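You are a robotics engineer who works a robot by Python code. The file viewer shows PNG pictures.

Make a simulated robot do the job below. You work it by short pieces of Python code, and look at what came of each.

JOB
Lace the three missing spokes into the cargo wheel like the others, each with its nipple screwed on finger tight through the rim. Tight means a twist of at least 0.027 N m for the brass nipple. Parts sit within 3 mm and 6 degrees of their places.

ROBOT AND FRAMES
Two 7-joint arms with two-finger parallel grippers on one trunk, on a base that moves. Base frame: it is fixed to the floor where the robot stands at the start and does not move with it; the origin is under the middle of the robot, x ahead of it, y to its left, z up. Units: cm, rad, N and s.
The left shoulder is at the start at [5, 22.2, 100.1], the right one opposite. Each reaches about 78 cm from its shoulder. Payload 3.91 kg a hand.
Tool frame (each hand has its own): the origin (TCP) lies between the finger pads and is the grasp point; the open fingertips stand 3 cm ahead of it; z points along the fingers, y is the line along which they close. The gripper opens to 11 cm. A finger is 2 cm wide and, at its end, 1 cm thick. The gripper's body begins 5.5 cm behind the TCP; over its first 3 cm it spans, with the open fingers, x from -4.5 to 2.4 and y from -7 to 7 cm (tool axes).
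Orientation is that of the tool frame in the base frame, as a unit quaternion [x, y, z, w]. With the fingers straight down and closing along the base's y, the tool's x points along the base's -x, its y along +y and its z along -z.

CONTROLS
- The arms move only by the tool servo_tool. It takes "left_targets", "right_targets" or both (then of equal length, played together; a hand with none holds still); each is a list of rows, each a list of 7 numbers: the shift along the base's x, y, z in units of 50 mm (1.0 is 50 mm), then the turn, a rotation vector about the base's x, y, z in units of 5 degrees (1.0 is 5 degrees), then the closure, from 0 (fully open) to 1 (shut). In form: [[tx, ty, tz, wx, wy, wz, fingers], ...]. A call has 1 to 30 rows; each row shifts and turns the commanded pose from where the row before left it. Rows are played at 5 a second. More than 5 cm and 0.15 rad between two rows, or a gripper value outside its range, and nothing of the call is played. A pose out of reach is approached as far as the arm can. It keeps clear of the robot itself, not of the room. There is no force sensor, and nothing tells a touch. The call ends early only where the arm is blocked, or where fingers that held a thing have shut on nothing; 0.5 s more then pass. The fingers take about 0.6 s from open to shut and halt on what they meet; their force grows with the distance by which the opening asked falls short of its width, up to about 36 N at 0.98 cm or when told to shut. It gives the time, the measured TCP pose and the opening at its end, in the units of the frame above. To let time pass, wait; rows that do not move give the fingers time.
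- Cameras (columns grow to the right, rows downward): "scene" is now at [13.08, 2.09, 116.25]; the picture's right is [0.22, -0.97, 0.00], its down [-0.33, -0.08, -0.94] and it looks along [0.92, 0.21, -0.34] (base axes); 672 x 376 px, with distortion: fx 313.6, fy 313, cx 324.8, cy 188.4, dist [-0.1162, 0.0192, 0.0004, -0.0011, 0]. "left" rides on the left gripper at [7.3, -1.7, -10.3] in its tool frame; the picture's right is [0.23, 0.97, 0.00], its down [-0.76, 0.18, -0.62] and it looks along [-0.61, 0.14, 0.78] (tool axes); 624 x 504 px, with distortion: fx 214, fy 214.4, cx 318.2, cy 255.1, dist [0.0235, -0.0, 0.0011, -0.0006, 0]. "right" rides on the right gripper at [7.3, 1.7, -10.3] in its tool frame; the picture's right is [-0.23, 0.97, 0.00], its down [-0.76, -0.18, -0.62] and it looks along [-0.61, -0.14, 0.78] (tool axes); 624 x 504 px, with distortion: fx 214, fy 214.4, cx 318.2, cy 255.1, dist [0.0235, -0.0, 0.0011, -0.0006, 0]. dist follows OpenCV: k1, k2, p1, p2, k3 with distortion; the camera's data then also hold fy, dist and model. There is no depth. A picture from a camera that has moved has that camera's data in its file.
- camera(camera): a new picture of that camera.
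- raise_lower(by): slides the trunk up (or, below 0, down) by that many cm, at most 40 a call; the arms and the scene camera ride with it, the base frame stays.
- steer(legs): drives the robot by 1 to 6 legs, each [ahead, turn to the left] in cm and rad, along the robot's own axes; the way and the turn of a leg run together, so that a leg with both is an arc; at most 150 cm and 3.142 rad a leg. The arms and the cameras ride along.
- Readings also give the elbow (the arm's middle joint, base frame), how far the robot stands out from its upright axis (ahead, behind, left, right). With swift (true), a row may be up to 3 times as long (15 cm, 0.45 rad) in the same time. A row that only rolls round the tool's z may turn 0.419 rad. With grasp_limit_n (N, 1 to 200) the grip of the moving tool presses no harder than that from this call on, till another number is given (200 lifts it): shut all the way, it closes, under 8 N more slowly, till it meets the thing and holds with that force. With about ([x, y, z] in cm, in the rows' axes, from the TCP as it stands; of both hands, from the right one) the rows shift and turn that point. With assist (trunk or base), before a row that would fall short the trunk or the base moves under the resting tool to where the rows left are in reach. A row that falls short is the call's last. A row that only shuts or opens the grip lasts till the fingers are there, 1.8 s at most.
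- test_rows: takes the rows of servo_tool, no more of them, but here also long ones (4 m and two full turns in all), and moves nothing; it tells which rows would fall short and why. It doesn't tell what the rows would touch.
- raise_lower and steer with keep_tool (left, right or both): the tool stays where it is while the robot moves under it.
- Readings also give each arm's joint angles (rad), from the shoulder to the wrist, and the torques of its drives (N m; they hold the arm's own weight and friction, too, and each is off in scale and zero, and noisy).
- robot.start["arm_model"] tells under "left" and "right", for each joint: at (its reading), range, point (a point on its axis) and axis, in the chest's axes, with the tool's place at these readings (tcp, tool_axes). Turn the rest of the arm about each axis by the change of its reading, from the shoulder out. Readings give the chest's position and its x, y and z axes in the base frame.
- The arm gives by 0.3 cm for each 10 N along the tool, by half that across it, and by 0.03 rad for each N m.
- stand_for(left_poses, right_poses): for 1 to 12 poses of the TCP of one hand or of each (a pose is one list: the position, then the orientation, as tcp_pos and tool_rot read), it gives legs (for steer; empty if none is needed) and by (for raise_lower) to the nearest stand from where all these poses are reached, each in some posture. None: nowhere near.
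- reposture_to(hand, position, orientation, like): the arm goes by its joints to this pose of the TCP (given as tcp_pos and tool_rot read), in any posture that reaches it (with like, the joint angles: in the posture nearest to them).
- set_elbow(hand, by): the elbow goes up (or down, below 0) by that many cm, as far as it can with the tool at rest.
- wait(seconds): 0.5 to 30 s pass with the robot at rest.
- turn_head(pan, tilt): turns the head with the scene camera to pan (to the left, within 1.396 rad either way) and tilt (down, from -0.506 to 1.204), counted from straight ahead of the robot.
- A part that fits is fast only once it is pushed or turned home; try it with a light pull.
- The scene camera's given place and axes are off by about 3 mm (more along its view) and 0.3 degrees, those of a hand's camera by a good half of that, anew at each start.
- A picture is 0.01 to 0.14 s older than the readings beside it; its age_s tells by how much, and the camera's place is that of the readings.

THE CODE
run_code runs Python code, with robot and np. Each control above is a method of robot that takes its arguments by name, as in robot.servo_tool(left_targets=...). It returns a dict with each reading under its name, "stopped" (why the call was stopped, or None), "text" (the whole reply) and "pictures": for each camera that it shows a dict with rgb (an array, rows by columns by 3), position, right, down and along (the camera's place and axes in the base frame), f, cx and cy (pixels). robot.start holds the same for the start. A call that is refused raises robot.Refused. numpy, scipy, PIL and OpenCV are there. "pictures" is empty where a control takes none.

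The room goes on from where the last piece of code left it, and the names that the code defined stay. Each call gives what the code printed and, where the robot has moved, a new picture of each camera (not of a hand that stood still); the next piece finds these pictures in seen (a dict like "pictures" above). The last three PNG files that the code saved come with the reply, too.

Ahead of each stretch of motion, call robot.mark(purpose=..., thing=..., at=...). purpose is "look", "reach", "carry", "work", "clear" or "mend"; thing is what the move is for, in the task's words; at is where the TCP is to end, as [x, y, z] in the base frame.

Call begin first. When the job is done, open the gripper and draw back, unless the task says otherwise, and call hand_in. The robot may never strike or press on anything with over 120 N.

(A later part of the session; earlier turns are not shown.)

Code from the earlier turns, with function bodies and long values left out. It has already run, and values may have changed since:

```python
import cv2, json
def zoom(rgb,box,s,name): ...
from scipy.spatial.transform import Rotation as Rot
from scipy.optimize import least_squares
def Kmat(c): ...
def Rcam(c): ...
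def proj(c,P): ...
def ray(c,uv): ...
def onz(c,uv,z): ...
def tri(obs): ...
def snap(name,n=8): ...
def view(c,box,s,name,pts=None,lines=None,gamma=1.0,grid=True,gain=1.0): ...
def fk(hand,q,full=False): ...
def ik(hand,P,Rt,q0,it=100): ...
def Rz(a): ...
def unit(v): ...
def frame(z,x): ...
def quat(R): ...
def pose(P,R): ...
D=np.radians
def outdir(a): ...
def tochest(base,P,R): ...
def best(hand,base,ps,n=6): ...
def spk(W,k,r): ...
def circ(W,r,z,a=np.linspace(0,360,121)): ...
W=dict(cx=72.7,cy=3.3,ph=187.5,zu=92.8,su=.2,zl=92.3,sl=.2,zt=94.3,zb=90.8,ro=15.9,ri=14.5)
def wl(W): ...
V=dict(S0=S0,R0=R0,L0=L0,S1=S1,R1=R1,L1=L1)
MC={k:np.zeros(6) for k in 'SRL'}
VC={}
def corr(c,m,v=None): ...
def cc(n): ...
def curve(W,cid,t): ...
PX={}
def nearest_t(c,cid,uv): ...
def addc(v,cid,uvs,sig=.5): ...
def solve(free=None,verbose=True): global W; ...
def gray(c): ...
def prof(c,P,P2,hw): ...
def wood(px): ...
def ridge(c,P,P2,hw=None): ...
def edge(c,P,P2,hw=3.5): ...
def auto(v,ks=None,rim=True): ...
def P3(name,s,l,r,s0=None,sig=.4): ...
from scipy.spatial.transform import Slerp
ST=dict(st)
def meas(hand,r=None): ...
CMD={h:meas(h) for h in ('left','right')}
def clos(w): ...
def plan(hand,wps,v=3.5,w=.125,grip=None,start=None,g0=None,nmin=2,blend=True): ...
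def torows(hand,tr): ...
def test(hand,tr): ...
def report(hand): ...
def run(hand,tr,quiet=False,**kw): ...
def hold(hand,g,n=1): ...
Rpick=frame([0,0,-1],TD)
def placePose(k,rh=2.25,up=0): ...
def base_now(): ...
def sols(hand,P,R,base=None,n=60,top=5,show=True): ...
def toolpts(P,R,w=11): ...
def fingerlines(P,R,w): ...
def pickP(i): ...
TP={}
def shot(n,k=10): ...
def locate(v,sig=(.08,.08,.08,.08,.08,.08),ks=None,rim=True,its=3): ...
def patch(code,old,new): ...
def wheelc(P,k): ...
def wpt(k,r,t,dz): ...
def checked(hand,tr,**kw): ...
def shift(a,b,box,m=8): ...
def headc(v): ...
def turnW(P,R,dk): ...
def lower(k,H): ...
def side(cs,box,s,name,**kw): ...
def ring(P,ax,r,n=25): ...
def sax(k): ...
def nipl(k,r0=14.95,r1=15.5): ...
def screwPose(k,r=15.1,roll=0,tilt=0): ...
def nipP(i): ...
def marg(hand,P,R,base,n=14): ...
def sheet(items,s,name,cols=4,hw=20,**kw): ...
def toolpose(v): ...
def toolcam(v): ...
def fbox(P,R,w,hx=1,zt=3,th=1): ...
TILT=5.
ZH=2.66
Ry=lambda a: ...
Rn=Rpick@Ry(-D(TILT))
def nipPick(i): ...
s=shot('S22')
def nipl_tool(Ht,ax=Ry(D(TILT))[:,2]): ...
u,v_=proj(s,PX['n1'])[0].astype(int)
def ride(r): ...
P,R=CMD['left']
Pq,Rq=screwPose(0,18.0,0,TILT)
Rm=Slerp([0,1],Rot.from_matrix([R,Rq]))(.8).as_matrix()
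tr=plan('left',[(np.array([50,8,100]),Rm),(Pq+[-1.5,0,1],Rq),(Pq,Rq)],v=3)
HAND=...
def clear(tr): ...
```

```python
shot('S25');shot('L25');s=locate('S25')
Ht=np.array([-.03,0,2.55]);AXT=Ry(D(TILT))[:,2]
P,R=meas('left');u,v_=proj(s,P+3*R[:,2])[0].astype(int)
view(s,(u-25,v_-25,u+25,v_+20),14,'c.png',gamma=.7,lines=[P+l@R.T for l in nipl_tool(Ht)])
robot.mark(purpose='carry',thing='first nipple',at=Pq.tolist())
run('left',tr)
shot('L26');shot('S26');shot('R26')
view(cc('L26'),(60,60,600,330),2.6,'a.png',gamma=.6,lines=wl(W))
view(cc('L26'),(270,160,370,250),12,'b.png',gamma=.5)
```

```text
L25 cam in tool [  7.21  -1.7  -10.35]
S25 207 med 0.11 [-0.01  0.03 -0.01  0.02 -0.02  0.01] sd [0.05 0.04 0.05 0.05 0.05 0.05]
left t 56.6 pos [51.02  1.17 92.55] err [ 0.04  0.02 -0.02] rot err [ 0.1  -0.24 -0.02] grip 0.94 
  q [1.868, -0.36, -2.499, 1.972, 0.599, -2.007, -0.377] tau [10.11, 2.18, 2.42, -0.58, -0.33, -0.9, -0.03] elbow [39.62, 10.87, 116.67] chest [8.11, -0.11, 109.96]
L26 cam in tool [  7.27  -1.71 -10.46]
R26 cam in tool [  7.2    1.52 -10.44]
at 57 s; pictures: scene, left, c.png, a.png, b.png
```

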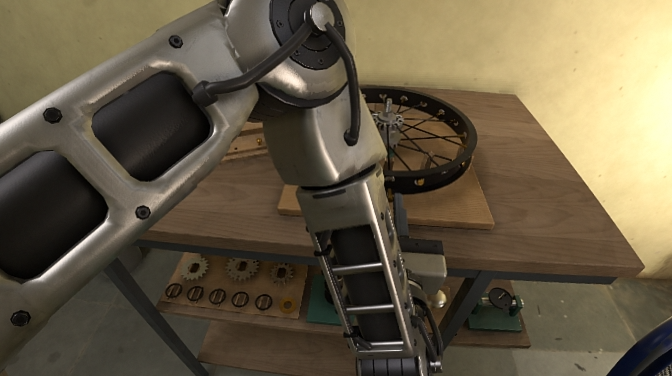

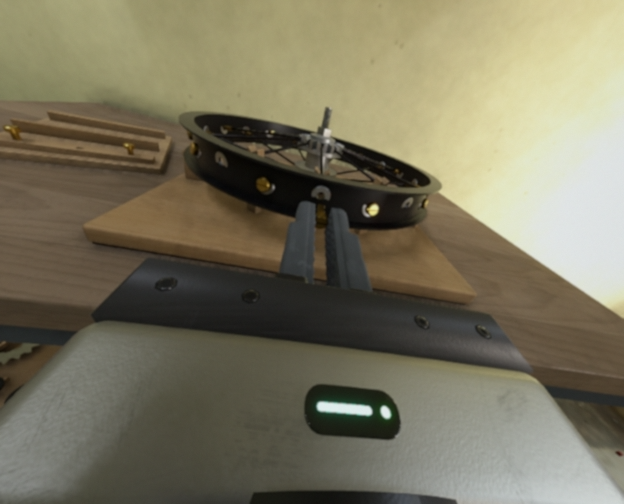

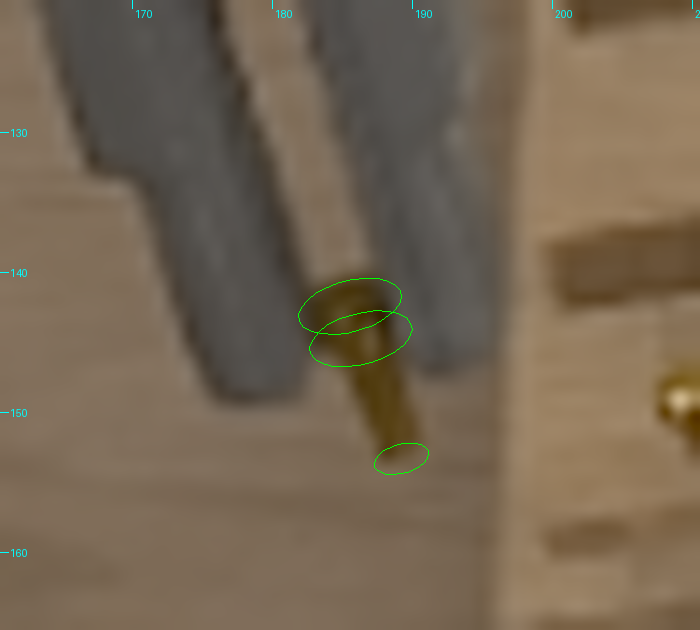

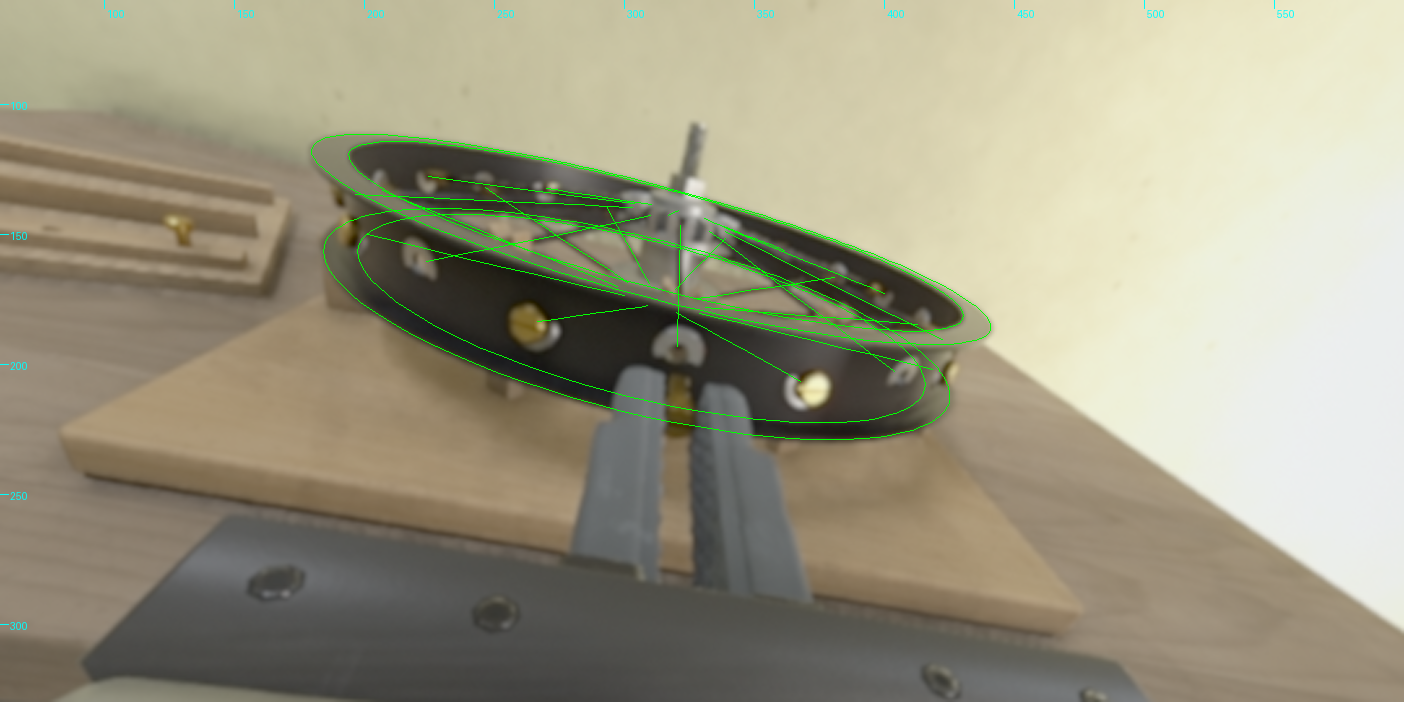

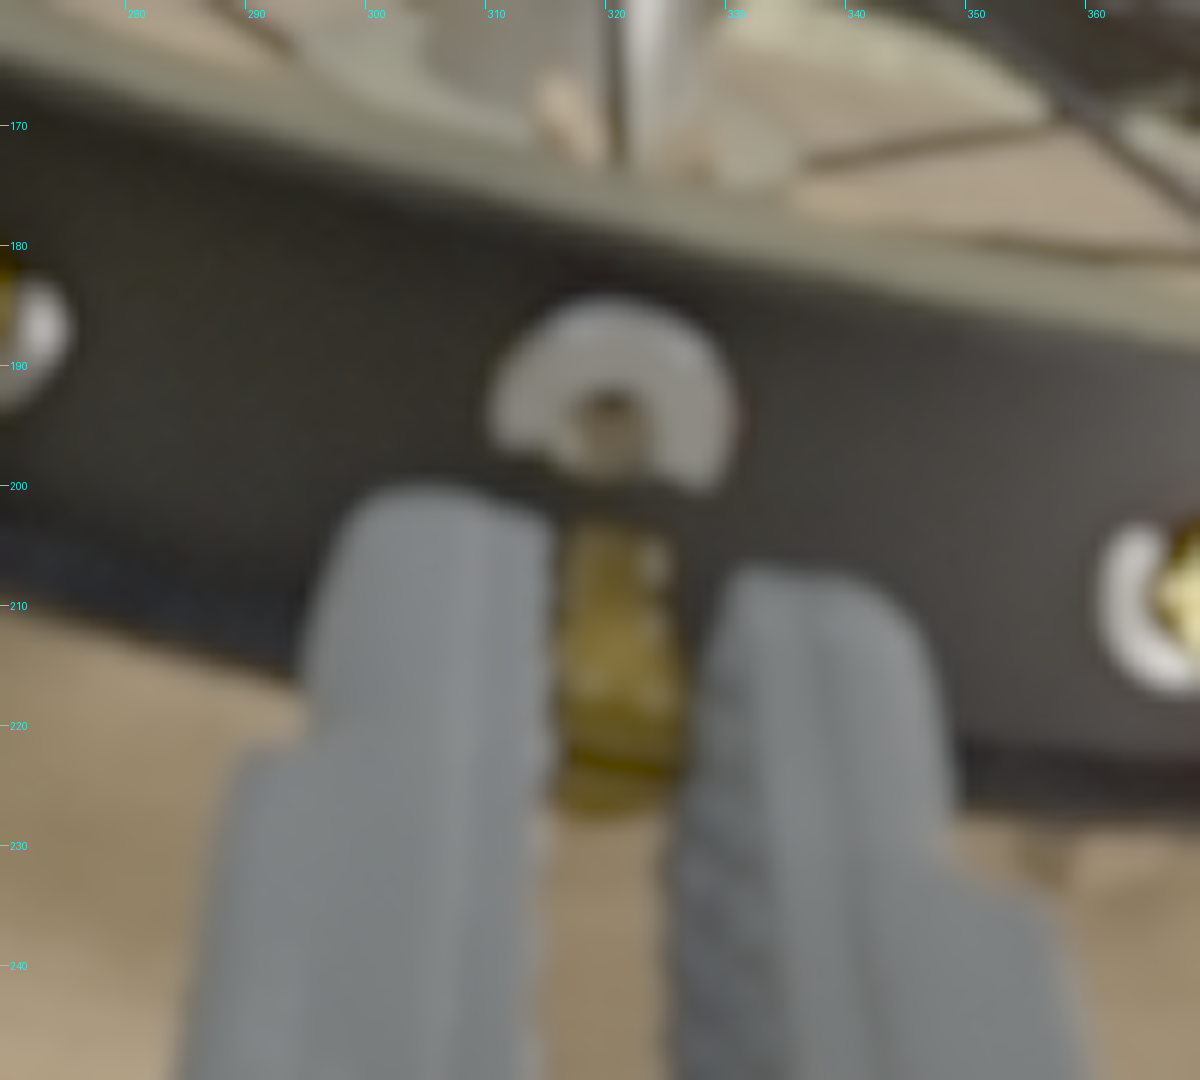

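```python
r=robot.set_elbow(hand='left',by=-31);ST.update(r);print(r['stopped'],r['text'][:200]);report('left')
shot('L27');shot('S27');shot('R27')
view(cc('L27'),(270,160,370,250),10,'b.png',gamma=.5,pts=spk(W,0,[14.35,14.9]))
```

```text
None clock: 57.0
left_tcp_pos: [51.01, 1.18, 92.57]
left_tool_rot: [0.684, 0.045, 0.727, -0.049]
left_grip_width: 0.94
left_joint angles: [1.869, -0.358, -2.498, 1.974, 0.599, -2.005, -0.377]
left_joint to
left t 57.0 pos [51.01  1.18 92.57] err [ 0.03  0.03 -0.  ] rot err [ 0.09  0.   -0.19] grip 0.94 
  q [1.869, -0.358, -2.498, 1.974, 0.599, -2.005, -0.377] tau [10.59, 2.44, 2.04, -0.75, -0.36, -0.91, 0.02] elbow [39.62, 10.87, 116.67] chest [8.11, -0.11, 109.97]
L27 cam in tool [  7.32  -1.76 -10.43]
R27 cam in tool [  7.21   1.53 -10.43]
at 57 s; pictures: scene, b.png
```

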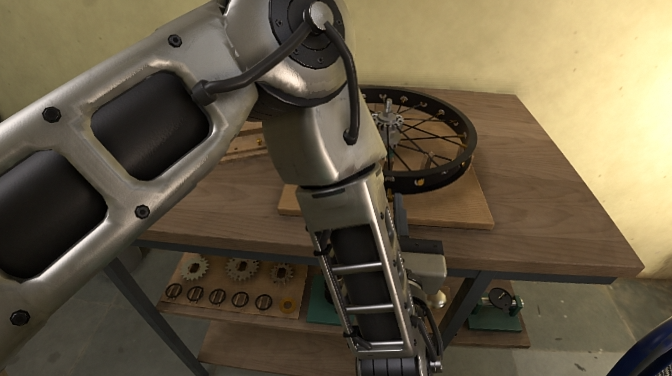

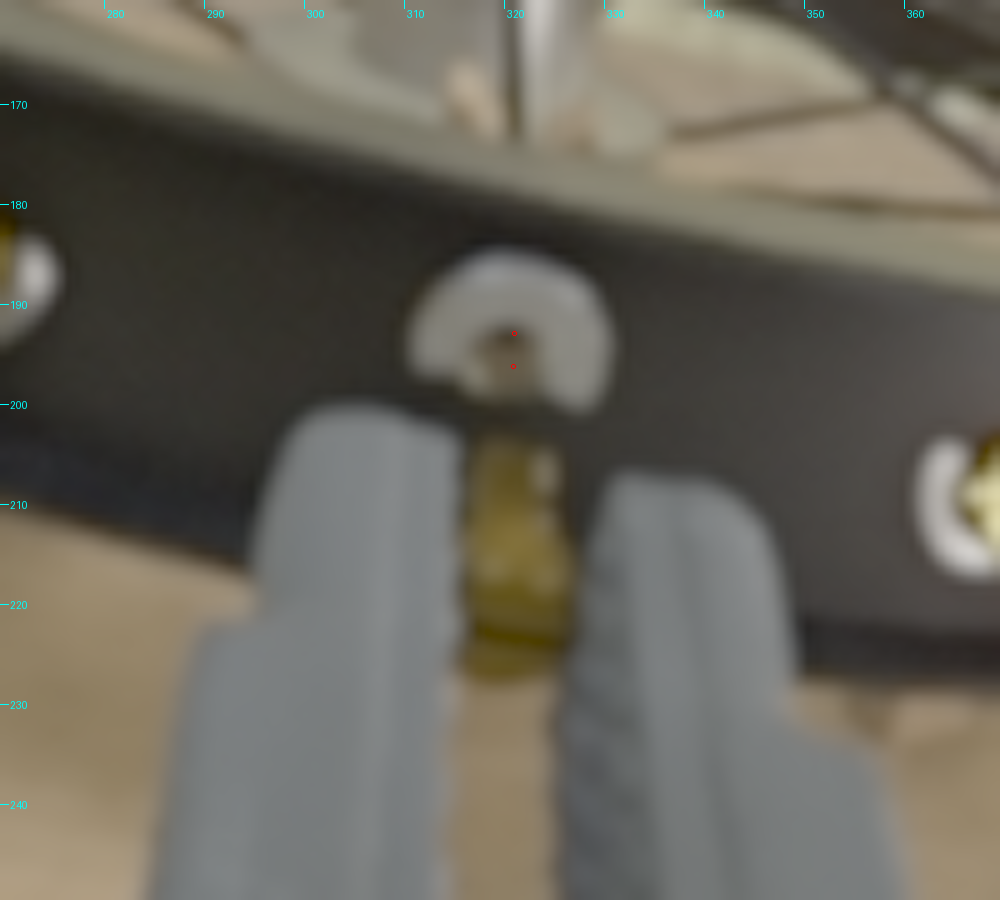

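```python
def edge2(c,P,P2,hw=3):
    p,n,s,pr=prof(c,P,P2,hw);out=[]
    for i in range(len(p)):
        if np.isnan(pr[i]).any(): continue
        g=pr[i].mean(1);a,b=g[:3].mean(),g[-3:].mean()
        if min(a,b)>.62*max(a,b) or abs(a-b)<10: continue
        w=np.gradient(g)*np.sign(b-a);w=np.clip(w-.3*w.max(),0,None)
        out.append((P[i],p[i]+n[i]*(w@s/w.sum()),n[i],i))
    return out
def fingermask(uv,w):
    tc_=toolcam('L27');m=np.zeros((504,624),np.uint8)
    for s in (-1,1):
        q=[[x,s*(w/2+t),z] for x in (-1.15,1.15) for t,z in ((-.15,3.2),(1.25,3.2),(1.8,.8),(1.9,-5),(-.15,-5))]
        cv2.fillConvexPoly(m,cv2.convexHull(proj(tc_,q).astype(np.int32)),1)
    cv2.fillPoly(m,[np.array([[146,254],[497,308],[624,480],[624,504],[0,504],[0,400]])],1)
    uv=np.clip(np.round(uv).astype(int),0,[623,503]);return m[uv[:,1],uv[:,0]]>0
EY=dict(r=14.85,re=.8)
def rimloc(v,k,w=None,show=None,eye=True,free_eye=False):
    w=ST['left_grip_width'] if w is None else w
    a0=W['ph']+18*k;sig=np.array([.09,.09,.09,.08,.08,.08])
    for it in range(3):
        c=cc(v);ob=[]
        for rk,zk,a in (('ro','zt',np.arange(-50,51,2.)),('ro','zb',np.arange(-50,51,2.)),('ri','zb',np.r_[np.arange(95,160,3.),np.arange(200,265,3.)]),('ri','zt',np.r_[np.arange(70,160,3.),np.arange(200,290,3.)])):
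            ob+=[o[:3]+(.5,) for o in edge2(c,circ(W,W[rk],W[zk],a0+a),circ(W,W[rk],W[zk],a0+a+.1),2.5 if (rk,zk)!=('ri','zt') else 1.75)]
        if eye:
            for kk in (k,):
                F=frame(sax(kk),[0,0,1]);a=D(np.arange(-90,91,10.));f=lambda a:spk(W,kk,EY['r'])+EY['re']*(np.outer(np.cos(a),F[:,0])+np.outer(np.sin(a),F[:,1]))
                ob+=[o[:3]+(.35,) for o in edge2(c,f(a),f(a+.01),2.5)]
        P,uv,n,s=[np.array([o[i] for o in ob]) for i in range(4)];ok=~fingermask(uv,w);P,uv,n,s=P[ok],uv[ok],n[ok],s[ok]
        def res(x):
            o=((proj(corr(V[v],MC[v[0]],x),P)-uv)*n).sum(1)/s
            return np.r_[np.sign(o)*np.sqrt(2*np.log1p(o*o/2)),x/sig]
        r=least_squares(res,VC.get(v,np.zeros(6))+1e-4);VC[v]=r.x
    e=r.fun[:-6]*s
    if show: print(v,len(s),'med',np.median(abs(e)).round(2),r.x,'sd',np.sqrt(np.diag(np.linalg.inv(r.jac.T@r.jac))),'eye',e[s==.35])
    return toolpose(v)
for v in ('L26','L27'):
  for eye in (False,True):
    P,R=rimloc(v,0,show=1,eye=eye)
    print(' tcp',P,'head',wheelc(P+R@Ht,0),'tip',wheelc(P+R@(Ht+1.75*AXT),0),'rot',np.degrees(Rot.from_matrix(R@Rq.T).as_rotvec()))
c=cc('L27')
view(c,(290,178,350,238),18,'a.png',gamma=.5,pts=spk(W,0,[14.35,14.85]),lines=[P+l@R.T for l in nipl_tool(Ht)]+[ring(spk(W,0,14.85)[0],sax(0),x) for x in (.8,.35)])
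view(c,(170,100,450,240),5,'b.png',gamma=.4,lines=[circ(W,W['ro'],z) for z in (W['zt'],W['zb'])]+[ring(spk(W,k,r)[0],sax(k),.55) for k in (19,1) for r in (14.92,15.34)])
view(c,(170,100,450,240),5,'c.png',gamma=.6,gain=5)
```

```text
L26 179 med 0.14 [ 0.04 -0.14  0.03 -0.22 -0.01 -0.07] sd [0.04 0.01 0.03 0.03 0.06 0.05] eye []
 tcp [50.95  1.13 92.7 ] head [18.48  0.02  0.15] tip [16.75  0.02  0.15] rot [ 0.   -0.09 -0.03]
L26 198 med 0.18 [-0.   -0.14  0.04 -0.21  0.03 -0.03] sd [0.02 0.01 0.03 0.03 0.05 0.04] eye [-0.37 -0.2   0.03  0.18  0.35  0.57  0.7   0.74  0.74  0.72  0.72  0.73  0.72  0.66  0.54  0.42  0.22 -0.07 -0.18]
 tcp [50.96  1.16 92.69] head [18.47 -0.01  0.14] tip [16.74 -0.01  0.14] rot [ 0.01 -0.11 -0.08]
L27 178 med 0.13 [ 0.08 -0.07  0.02 -0.11  0.04 -0.05] sd [0.04 0.01 0.03 0.03 0.06 0.05] eye []
 tcp [50.93  1.14 92.74] head [18.5  -0.    0.19] tip [16.77  0.    0.18] rot [-0.02  0.07 -0.09]
L27 197 med 0.17 [ 0.05 -0.06  0.03 -0.1   0.07 -0.02] sd [0.02 0.01 0.03 0.03 0.05 0.04] eye [-0.38 -0.19  0.04  0.23  0.44  0.6   0.71  0.73  0.72  0.71  0.72  0.74  0.74  0.68  0.57  0.46  0.22 -0.08 -0.21]
 tcp [50.93  1.17 92.73] head [18.49 -0.02  0.17] tip [16.76 -0.02  0.17] rot [-0.01  0.05 -0.13]
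at 57 s; pictures: a.png, b.png, c.png
```

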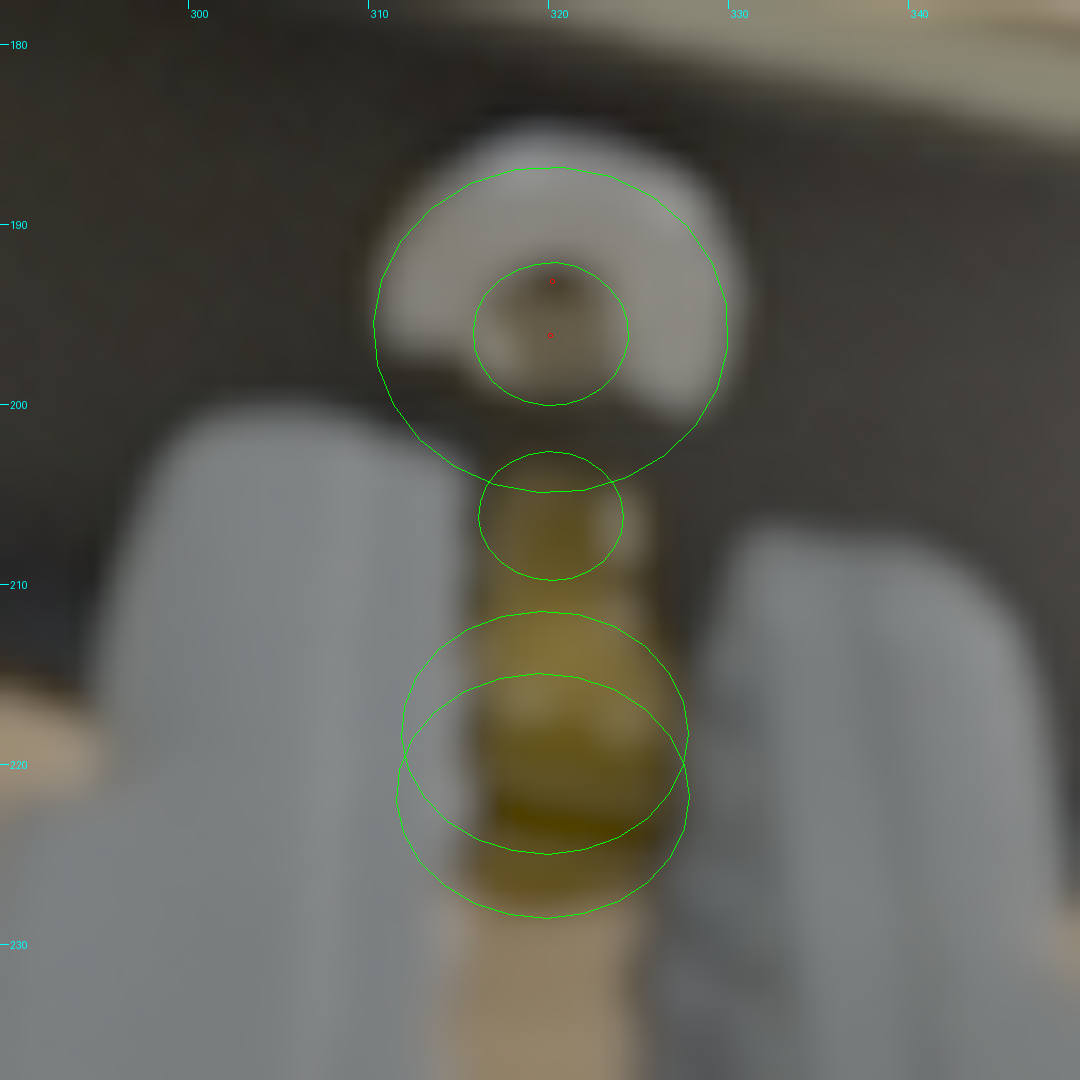

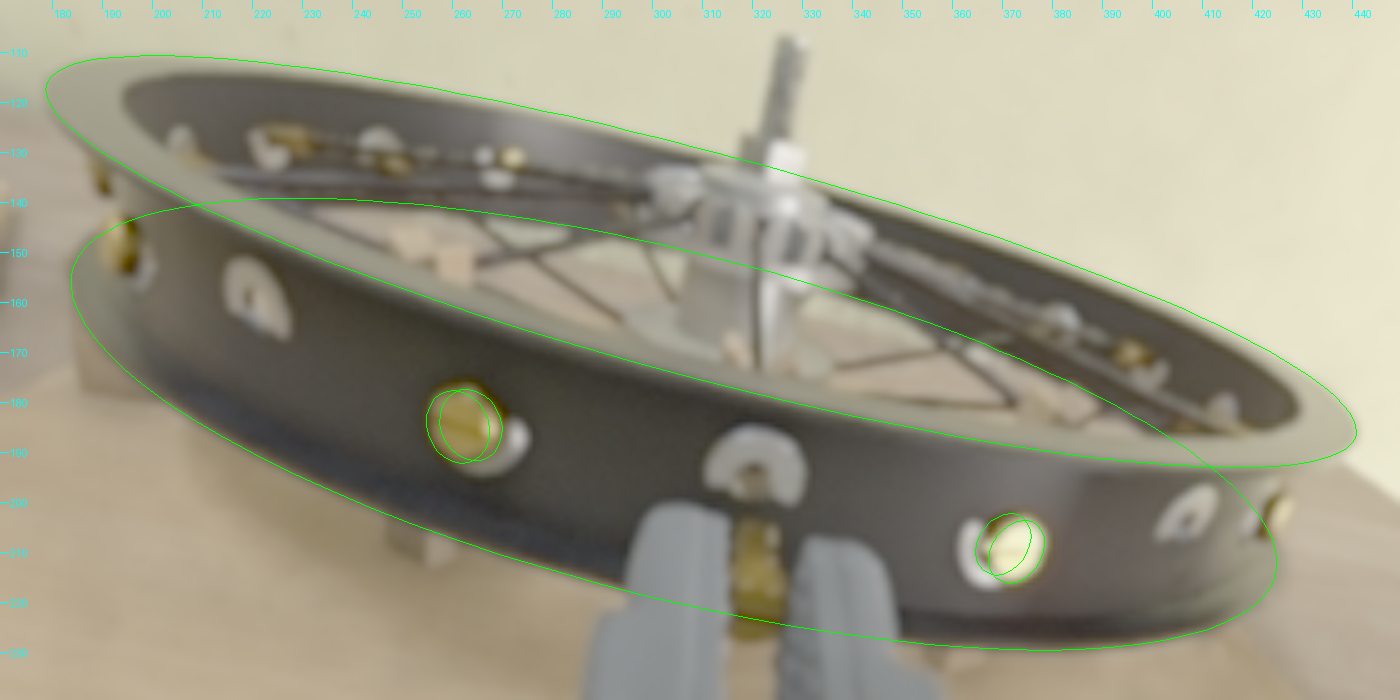

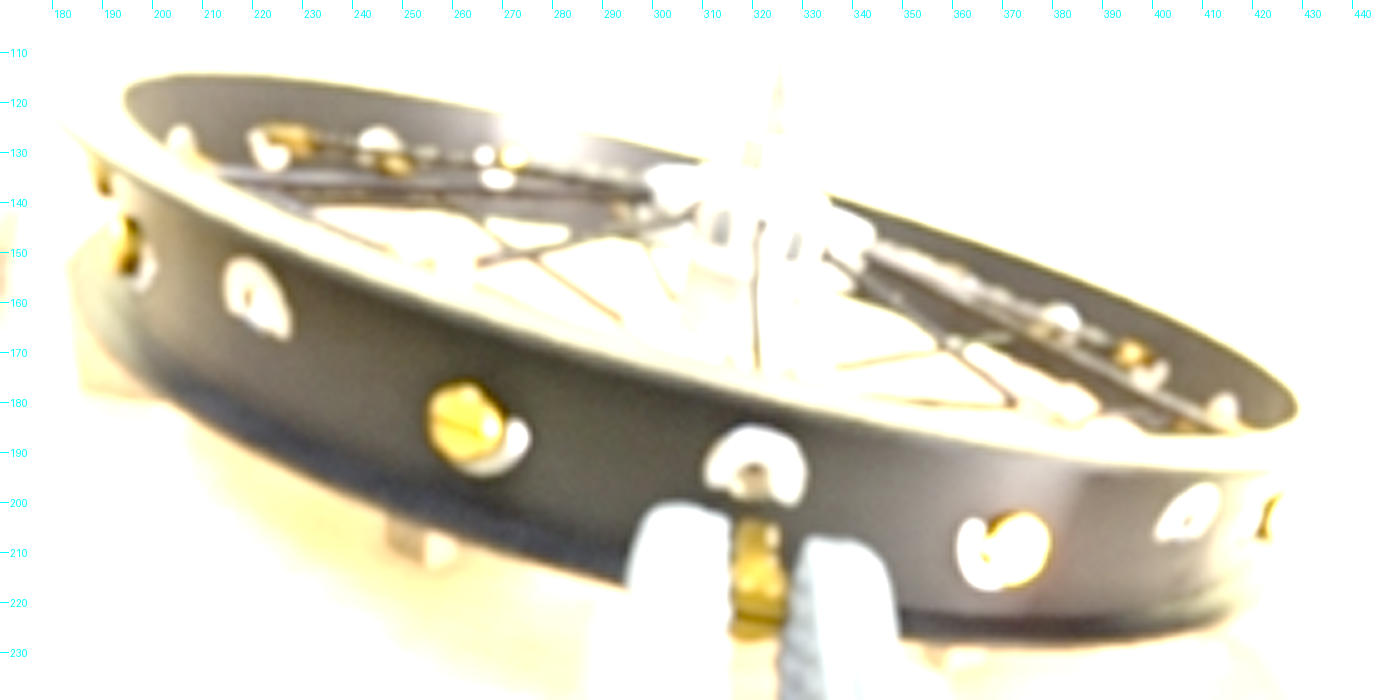

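```python
EY.update(r=14.62,re=.82)
P,R=rimloc('L27',0,show=1)
def nippos(v,k):
    P,R=rimloc(v,k);h=wheelc(P+R@Ht,k);t_=wheelc(P+R@(Ht+1.75*AXT),k);print(v,'head',h,'tip',t_);return P+R@(Ht+1.75*AXT)
Ht=np.array([-.03,.02,2.55])
T=nippos('L27',0)
Pc,Rc=CMD['left'];d=wpt(0,15.15,0,0)-T
run('left',[(Pc+d*f,Rc,1) for f in (.4,.8,1)])
shot('L28');T=nippos('L28',0);P,R=toolpose('L28')
side([cc('L27'),cc('L28')],(290,178,350,238),12,'a.png',gamma=.5,pts=spk(W,0,[14.85]))
```

```text
L27 196 med 0.14 [ 0.01 -0.08  0.01 -0.14  0.11 -0.01] sd [0.02 0.01 0.03 0.03 0.05 0.04] eye [-0.41 -0.41 -0.42 -0.39 -0.32 -0.13  0.01  0.05 -0.06 -0.13 -0.1   0.06  0.18  0.1  -0.05 -0.09 -0.14 -0.25 -0.24]
L27 head [18.5  -0.03  0.19] tip [16.77 -0.02  0.19]
left t 58.1 pos [52.49  1.26 92.61] err [-0.1  -0.08 -0.02] rot err [ 0.09  0.   -0.19] grip 0.94 
  q [1.829, -0.281, -2.475, 1.941, 0.497, -1.998, -0.466] tau [10.29, 1.07, 2.37, -1.12, -0.49, -0.83, 0.02] elbow [40.89, 12.54, 115.58] chest [8.05, 0.15, 110.21]
L28 cam in tool [  7.31  -1.67 -10.39]
L28 head [16.92  0.07  0.07] tip [15.19  0.07  0.07]
at 58 s; pictures: scene, left, a.png
```

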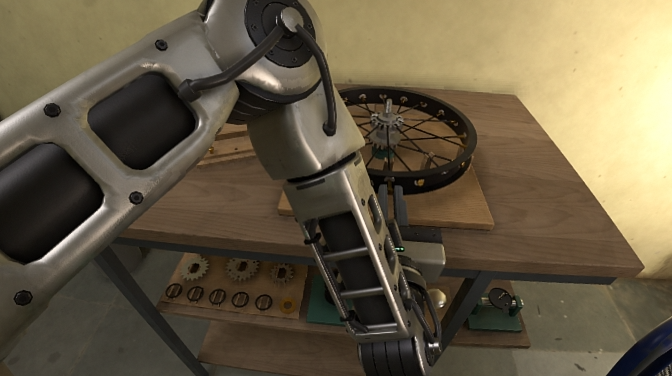

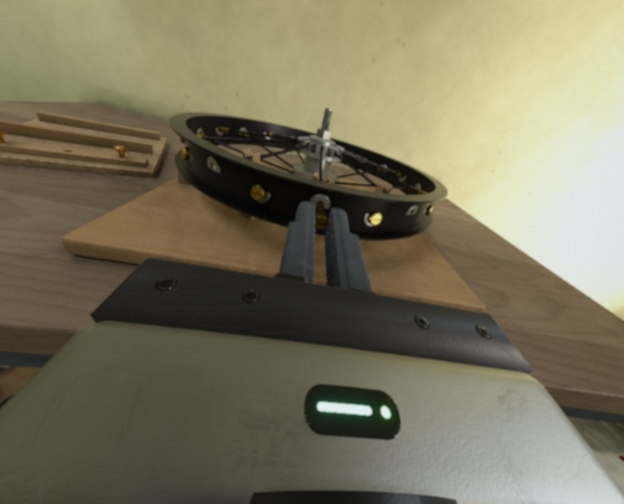

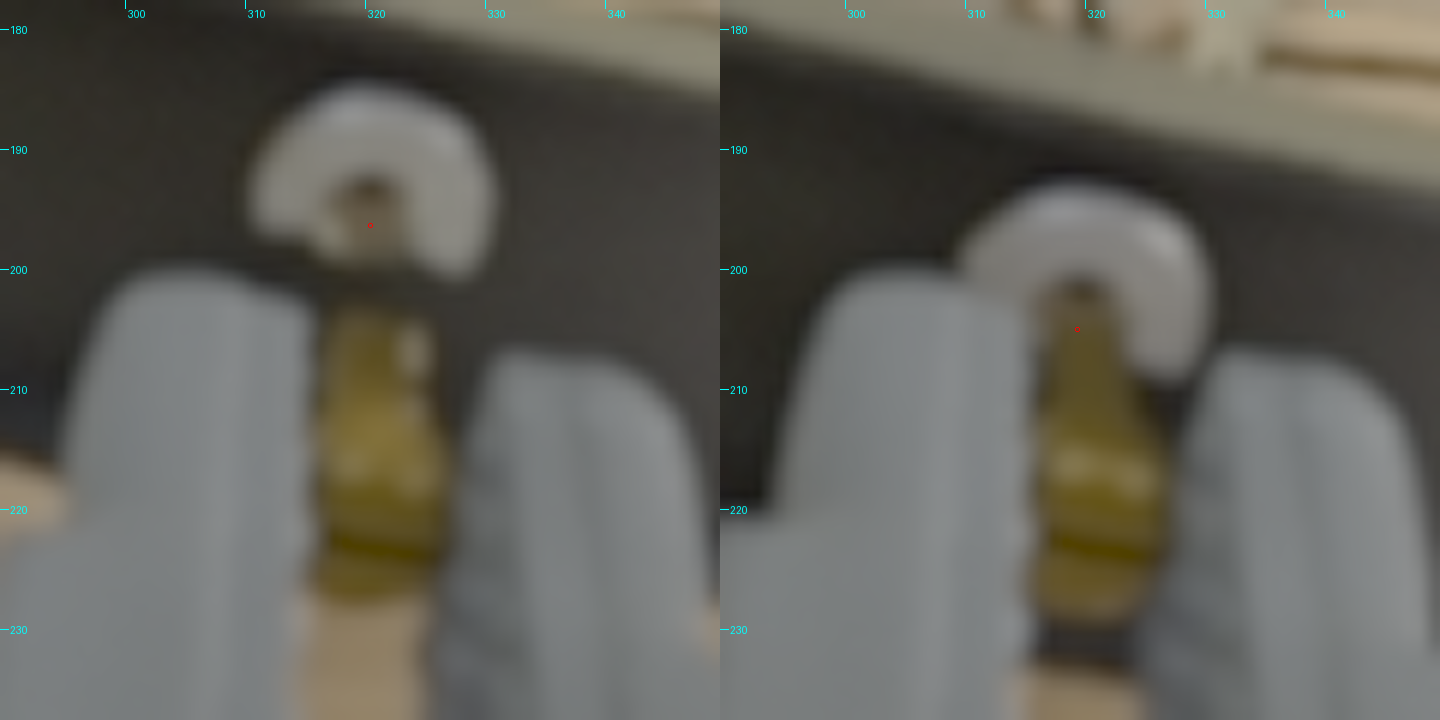

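```python
Pc,Rc=CMD['left']
robot.mark(purpose='work',thing='first nipple through the rim',at=(Pc+wpt(0,14.25,0,0)-T).tolist())
run('left',[(Pc+wpt(0,r,.01,.01)-T,Rc,1) for r in (15.05,14.8,14.5,14.25)])
shot('L29');shot('S29');shot('R29');T=nippos('L29',0);P,R=toolpose('L29')
side([cc('L28'),cc('L29')],(290,178,350,238),12,'a.png',gamma=.5,pts=spk(W,0,[14.85]))
side([cc('S25'),cc('S29')],(360,100,425,205),10,'b.png',gamma=.6)
u,v_=proj(cc('R29'),spk(W,0,12))[0].astype(int)
side([cc('R26'),cc('R29')],(u-30,v_-35,u+30,v_+35),12,'c.png',gamma=.6)
```

```text
left t 59.3 pos [53.41  1.55 92.74] err [-0.1   0.02  0.03] rot err [ 0.09  0.   -0.19] grip 0.94 
  q [1.787, -0.213, -2.442, 1.925, 0.405, -2.004, -0.546] tau [10.29, 0.78, 2.8, -1.19, -0.47, -0.77, 0.0] elbow [41.6, 14.69, 115.1] chest [8.06, 0.15, 110.24]
L29 cam in tool [  7.29  -1.64 -10.44]
R29 cam in tool [  7.21   1.52 -10.44]
L29 head [16.04  0.03  0.01] tip [14.31  0.03  0.01]
at 59 s; pictures: scene, left, a.png, b.png, c.png
```

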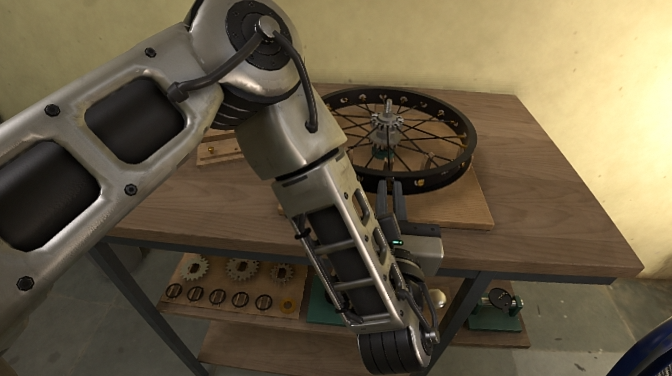

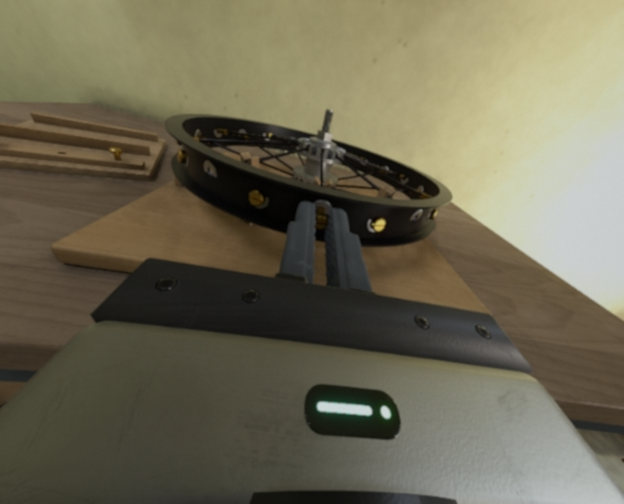

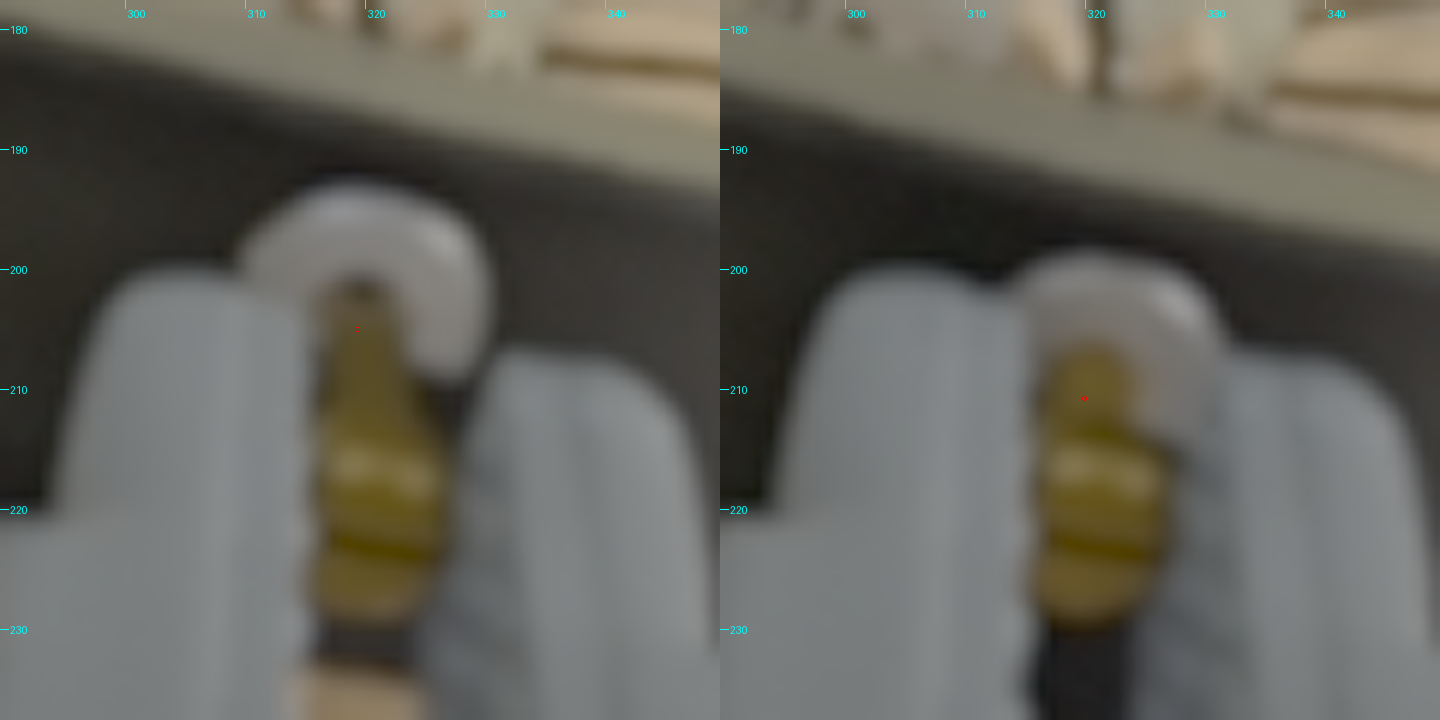

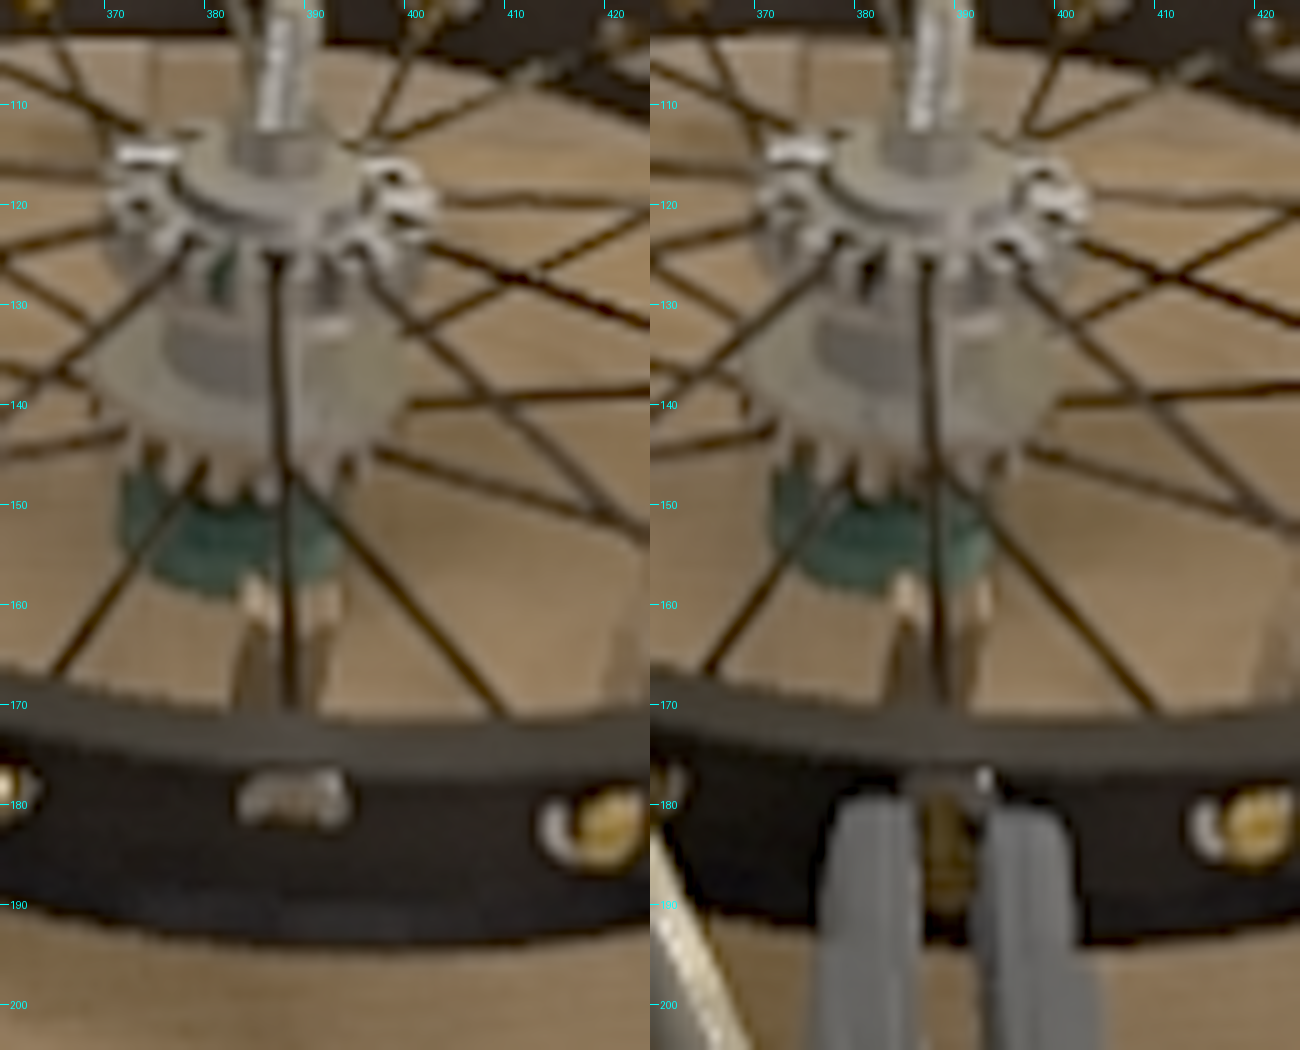

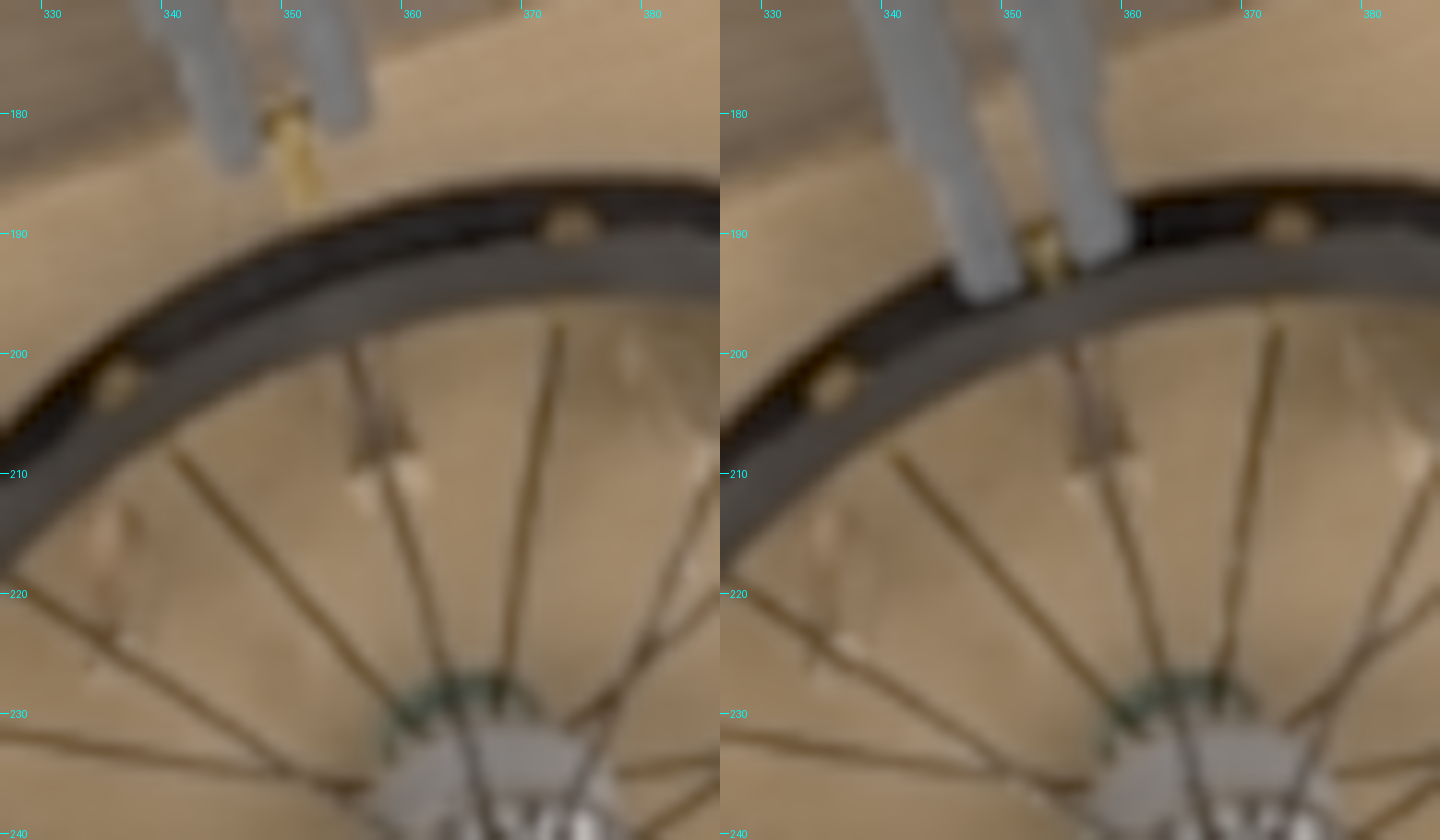

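```python
def hp(k,r,roll,H=None,off=None,dz=0):
    _,R=screwPose(k,r,roll,TILT);return spk(W,k,r)[0]+[0,0,dz]-R@(Ht if H is None else H)+(OFF if off is None else off),R
def force(tau0,hand='left'):
    q=np.array(ST[hand+'_joint angles']);p,R,pts,axs=fk(hand,q,True);p=p+2.6*R[:,2]
    J=np.cross(axs,p-pts)/100;w=1/np.array([.5,.5,.4,.3,.12,.12,.1])
    F=-np.linalg.lstsq(J*w[:,None],(np.array(ST[hand+'_joint torques'])-tau0)*w,rcond=None)[0];return R.T@F
TAU0=np.array(ST['left_joint torques'])
P,R=toolpose('L29');OFF=CMD['left'][0]+CMD['left'][1]@Ht-(P+R@Ht);print(OFF)
N=[30]
def look(k,n=8,scene=False):
    v='L%d'%N[0];N[0]+=1;V[v]=snap('left',n);TP[v]=(*meas('left'),CMD['left'])
    if scene: V['S'+v[1:]]=snap('scene',n)
    P,R=rimloc(v,k);e=CMD['left'][0]+CMD['left'][1]@Ht-OFF
    print(v,'grip point',wheelc(P+R@Ht,k),'cmd',wheelc(e,k),'F tool',force(TAU0),'tau7',ST['left_joint torques'][6],'w',ST['left_grip_width']);return v
run('left',[(*hp(0,r,a),1) for r,a in [(16.0,-5),(15.93,-12),(15.85,-19),(15.78,-24)]])
v=look(0,scene=True)
side([cc('L29'),cc(v)],(290,178,350,238),12,'a.png',gamma=.5)
side([cc('S29'),cc('S'+v[1:])],(360,100,425,205),8,'b.png',gamma=.6)
```

```text
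[ 0.14  0.06 -0.22]
left t 60.5 pos [53.71  1.65 92.84] err [-0.04 -0.04  0.12] rot err [ 0.05  0.09 -0.33] grip 0.94 
  q [1.738, -0.127, -2.405, 1.943, 0.26, -2.009, -0.222] tau [11.51, 1.94, 3.37, -0.61, -0.44, -0.72, 0.01] elbow [42.22, 17.07, 113.53] chest [8.06, 0.15, 110.21]
L30 grip point [15.65 -0.04 -0.02] cmd [15.78 -0.    0.  ] F tool [-0.31  0.03  0.08] tau7 0.01 w 0.94
at 61 s; pictures: scene, left, a.png, b.png
```

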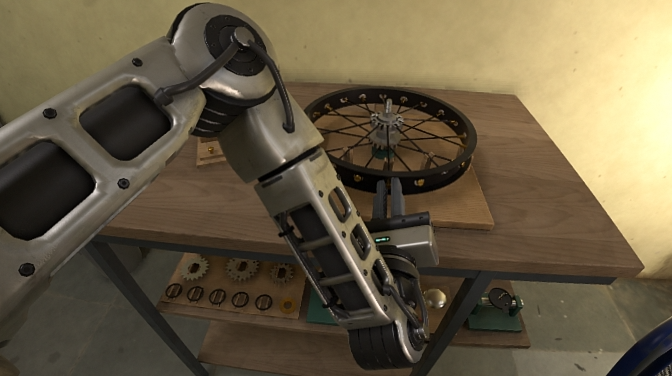

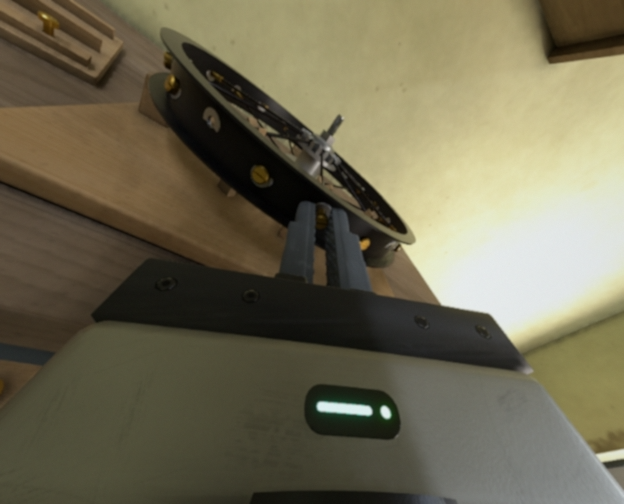

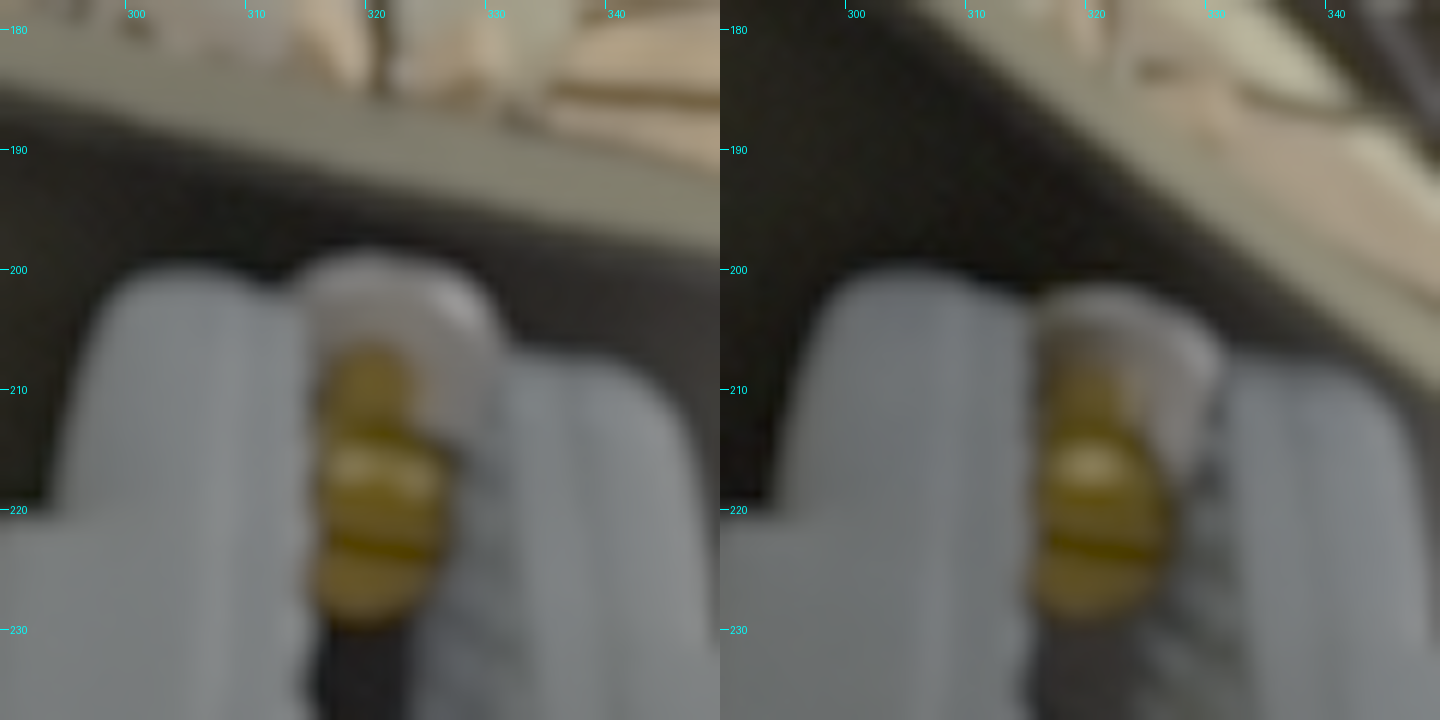

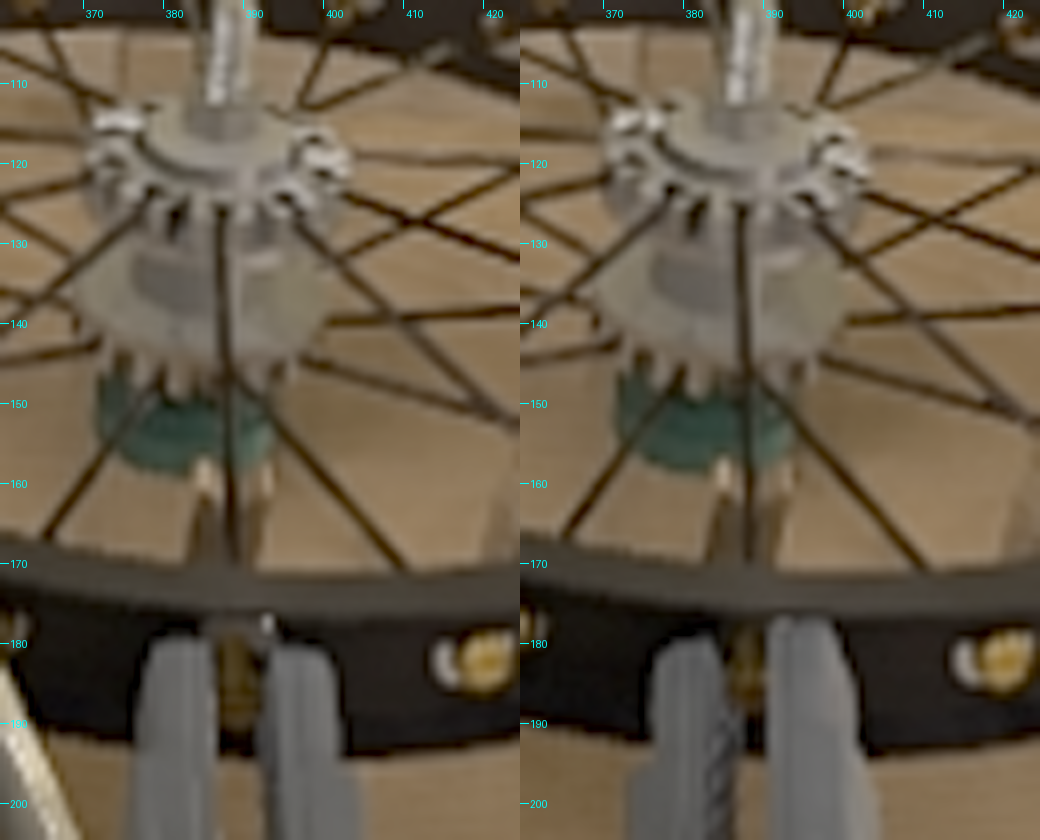

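```python
TAU0=np.array(ST['left_joint torques'])
run('left',[(*hp(0,r,a),1) for r,a in [(15.68,-24),(15.58,-24)]])
v=look(0,scene=True)
side([cc('L30'),cc(v)],(290,178,350,238),12,'a.png',gamma=.5)
```

```text
left t 61.2 pos [53.99  1.65 92.75] err [ 0.04 -0.07  0.  ] rot err [ 0.12  0.11 -0.24] grip 0.94 
  q [1.74, -0.127, -2.405, 1.936, 0.26, -2.0, -0.227] tau [11.23, 0.65, 3.72, -0.64, -0.44, -0.74, -0.05] elbow [41.87, 17.09, 113.35] chest [8.06, 0.16, 110.21]
L31 grip point [15.43  0.05 -0.05] cmd [15.58  0.    0.  ] F tool [-0.02 -0.48  1.22] tau7 -0.05 w 0.94
at 61 s; pictures: scene, a.png
```

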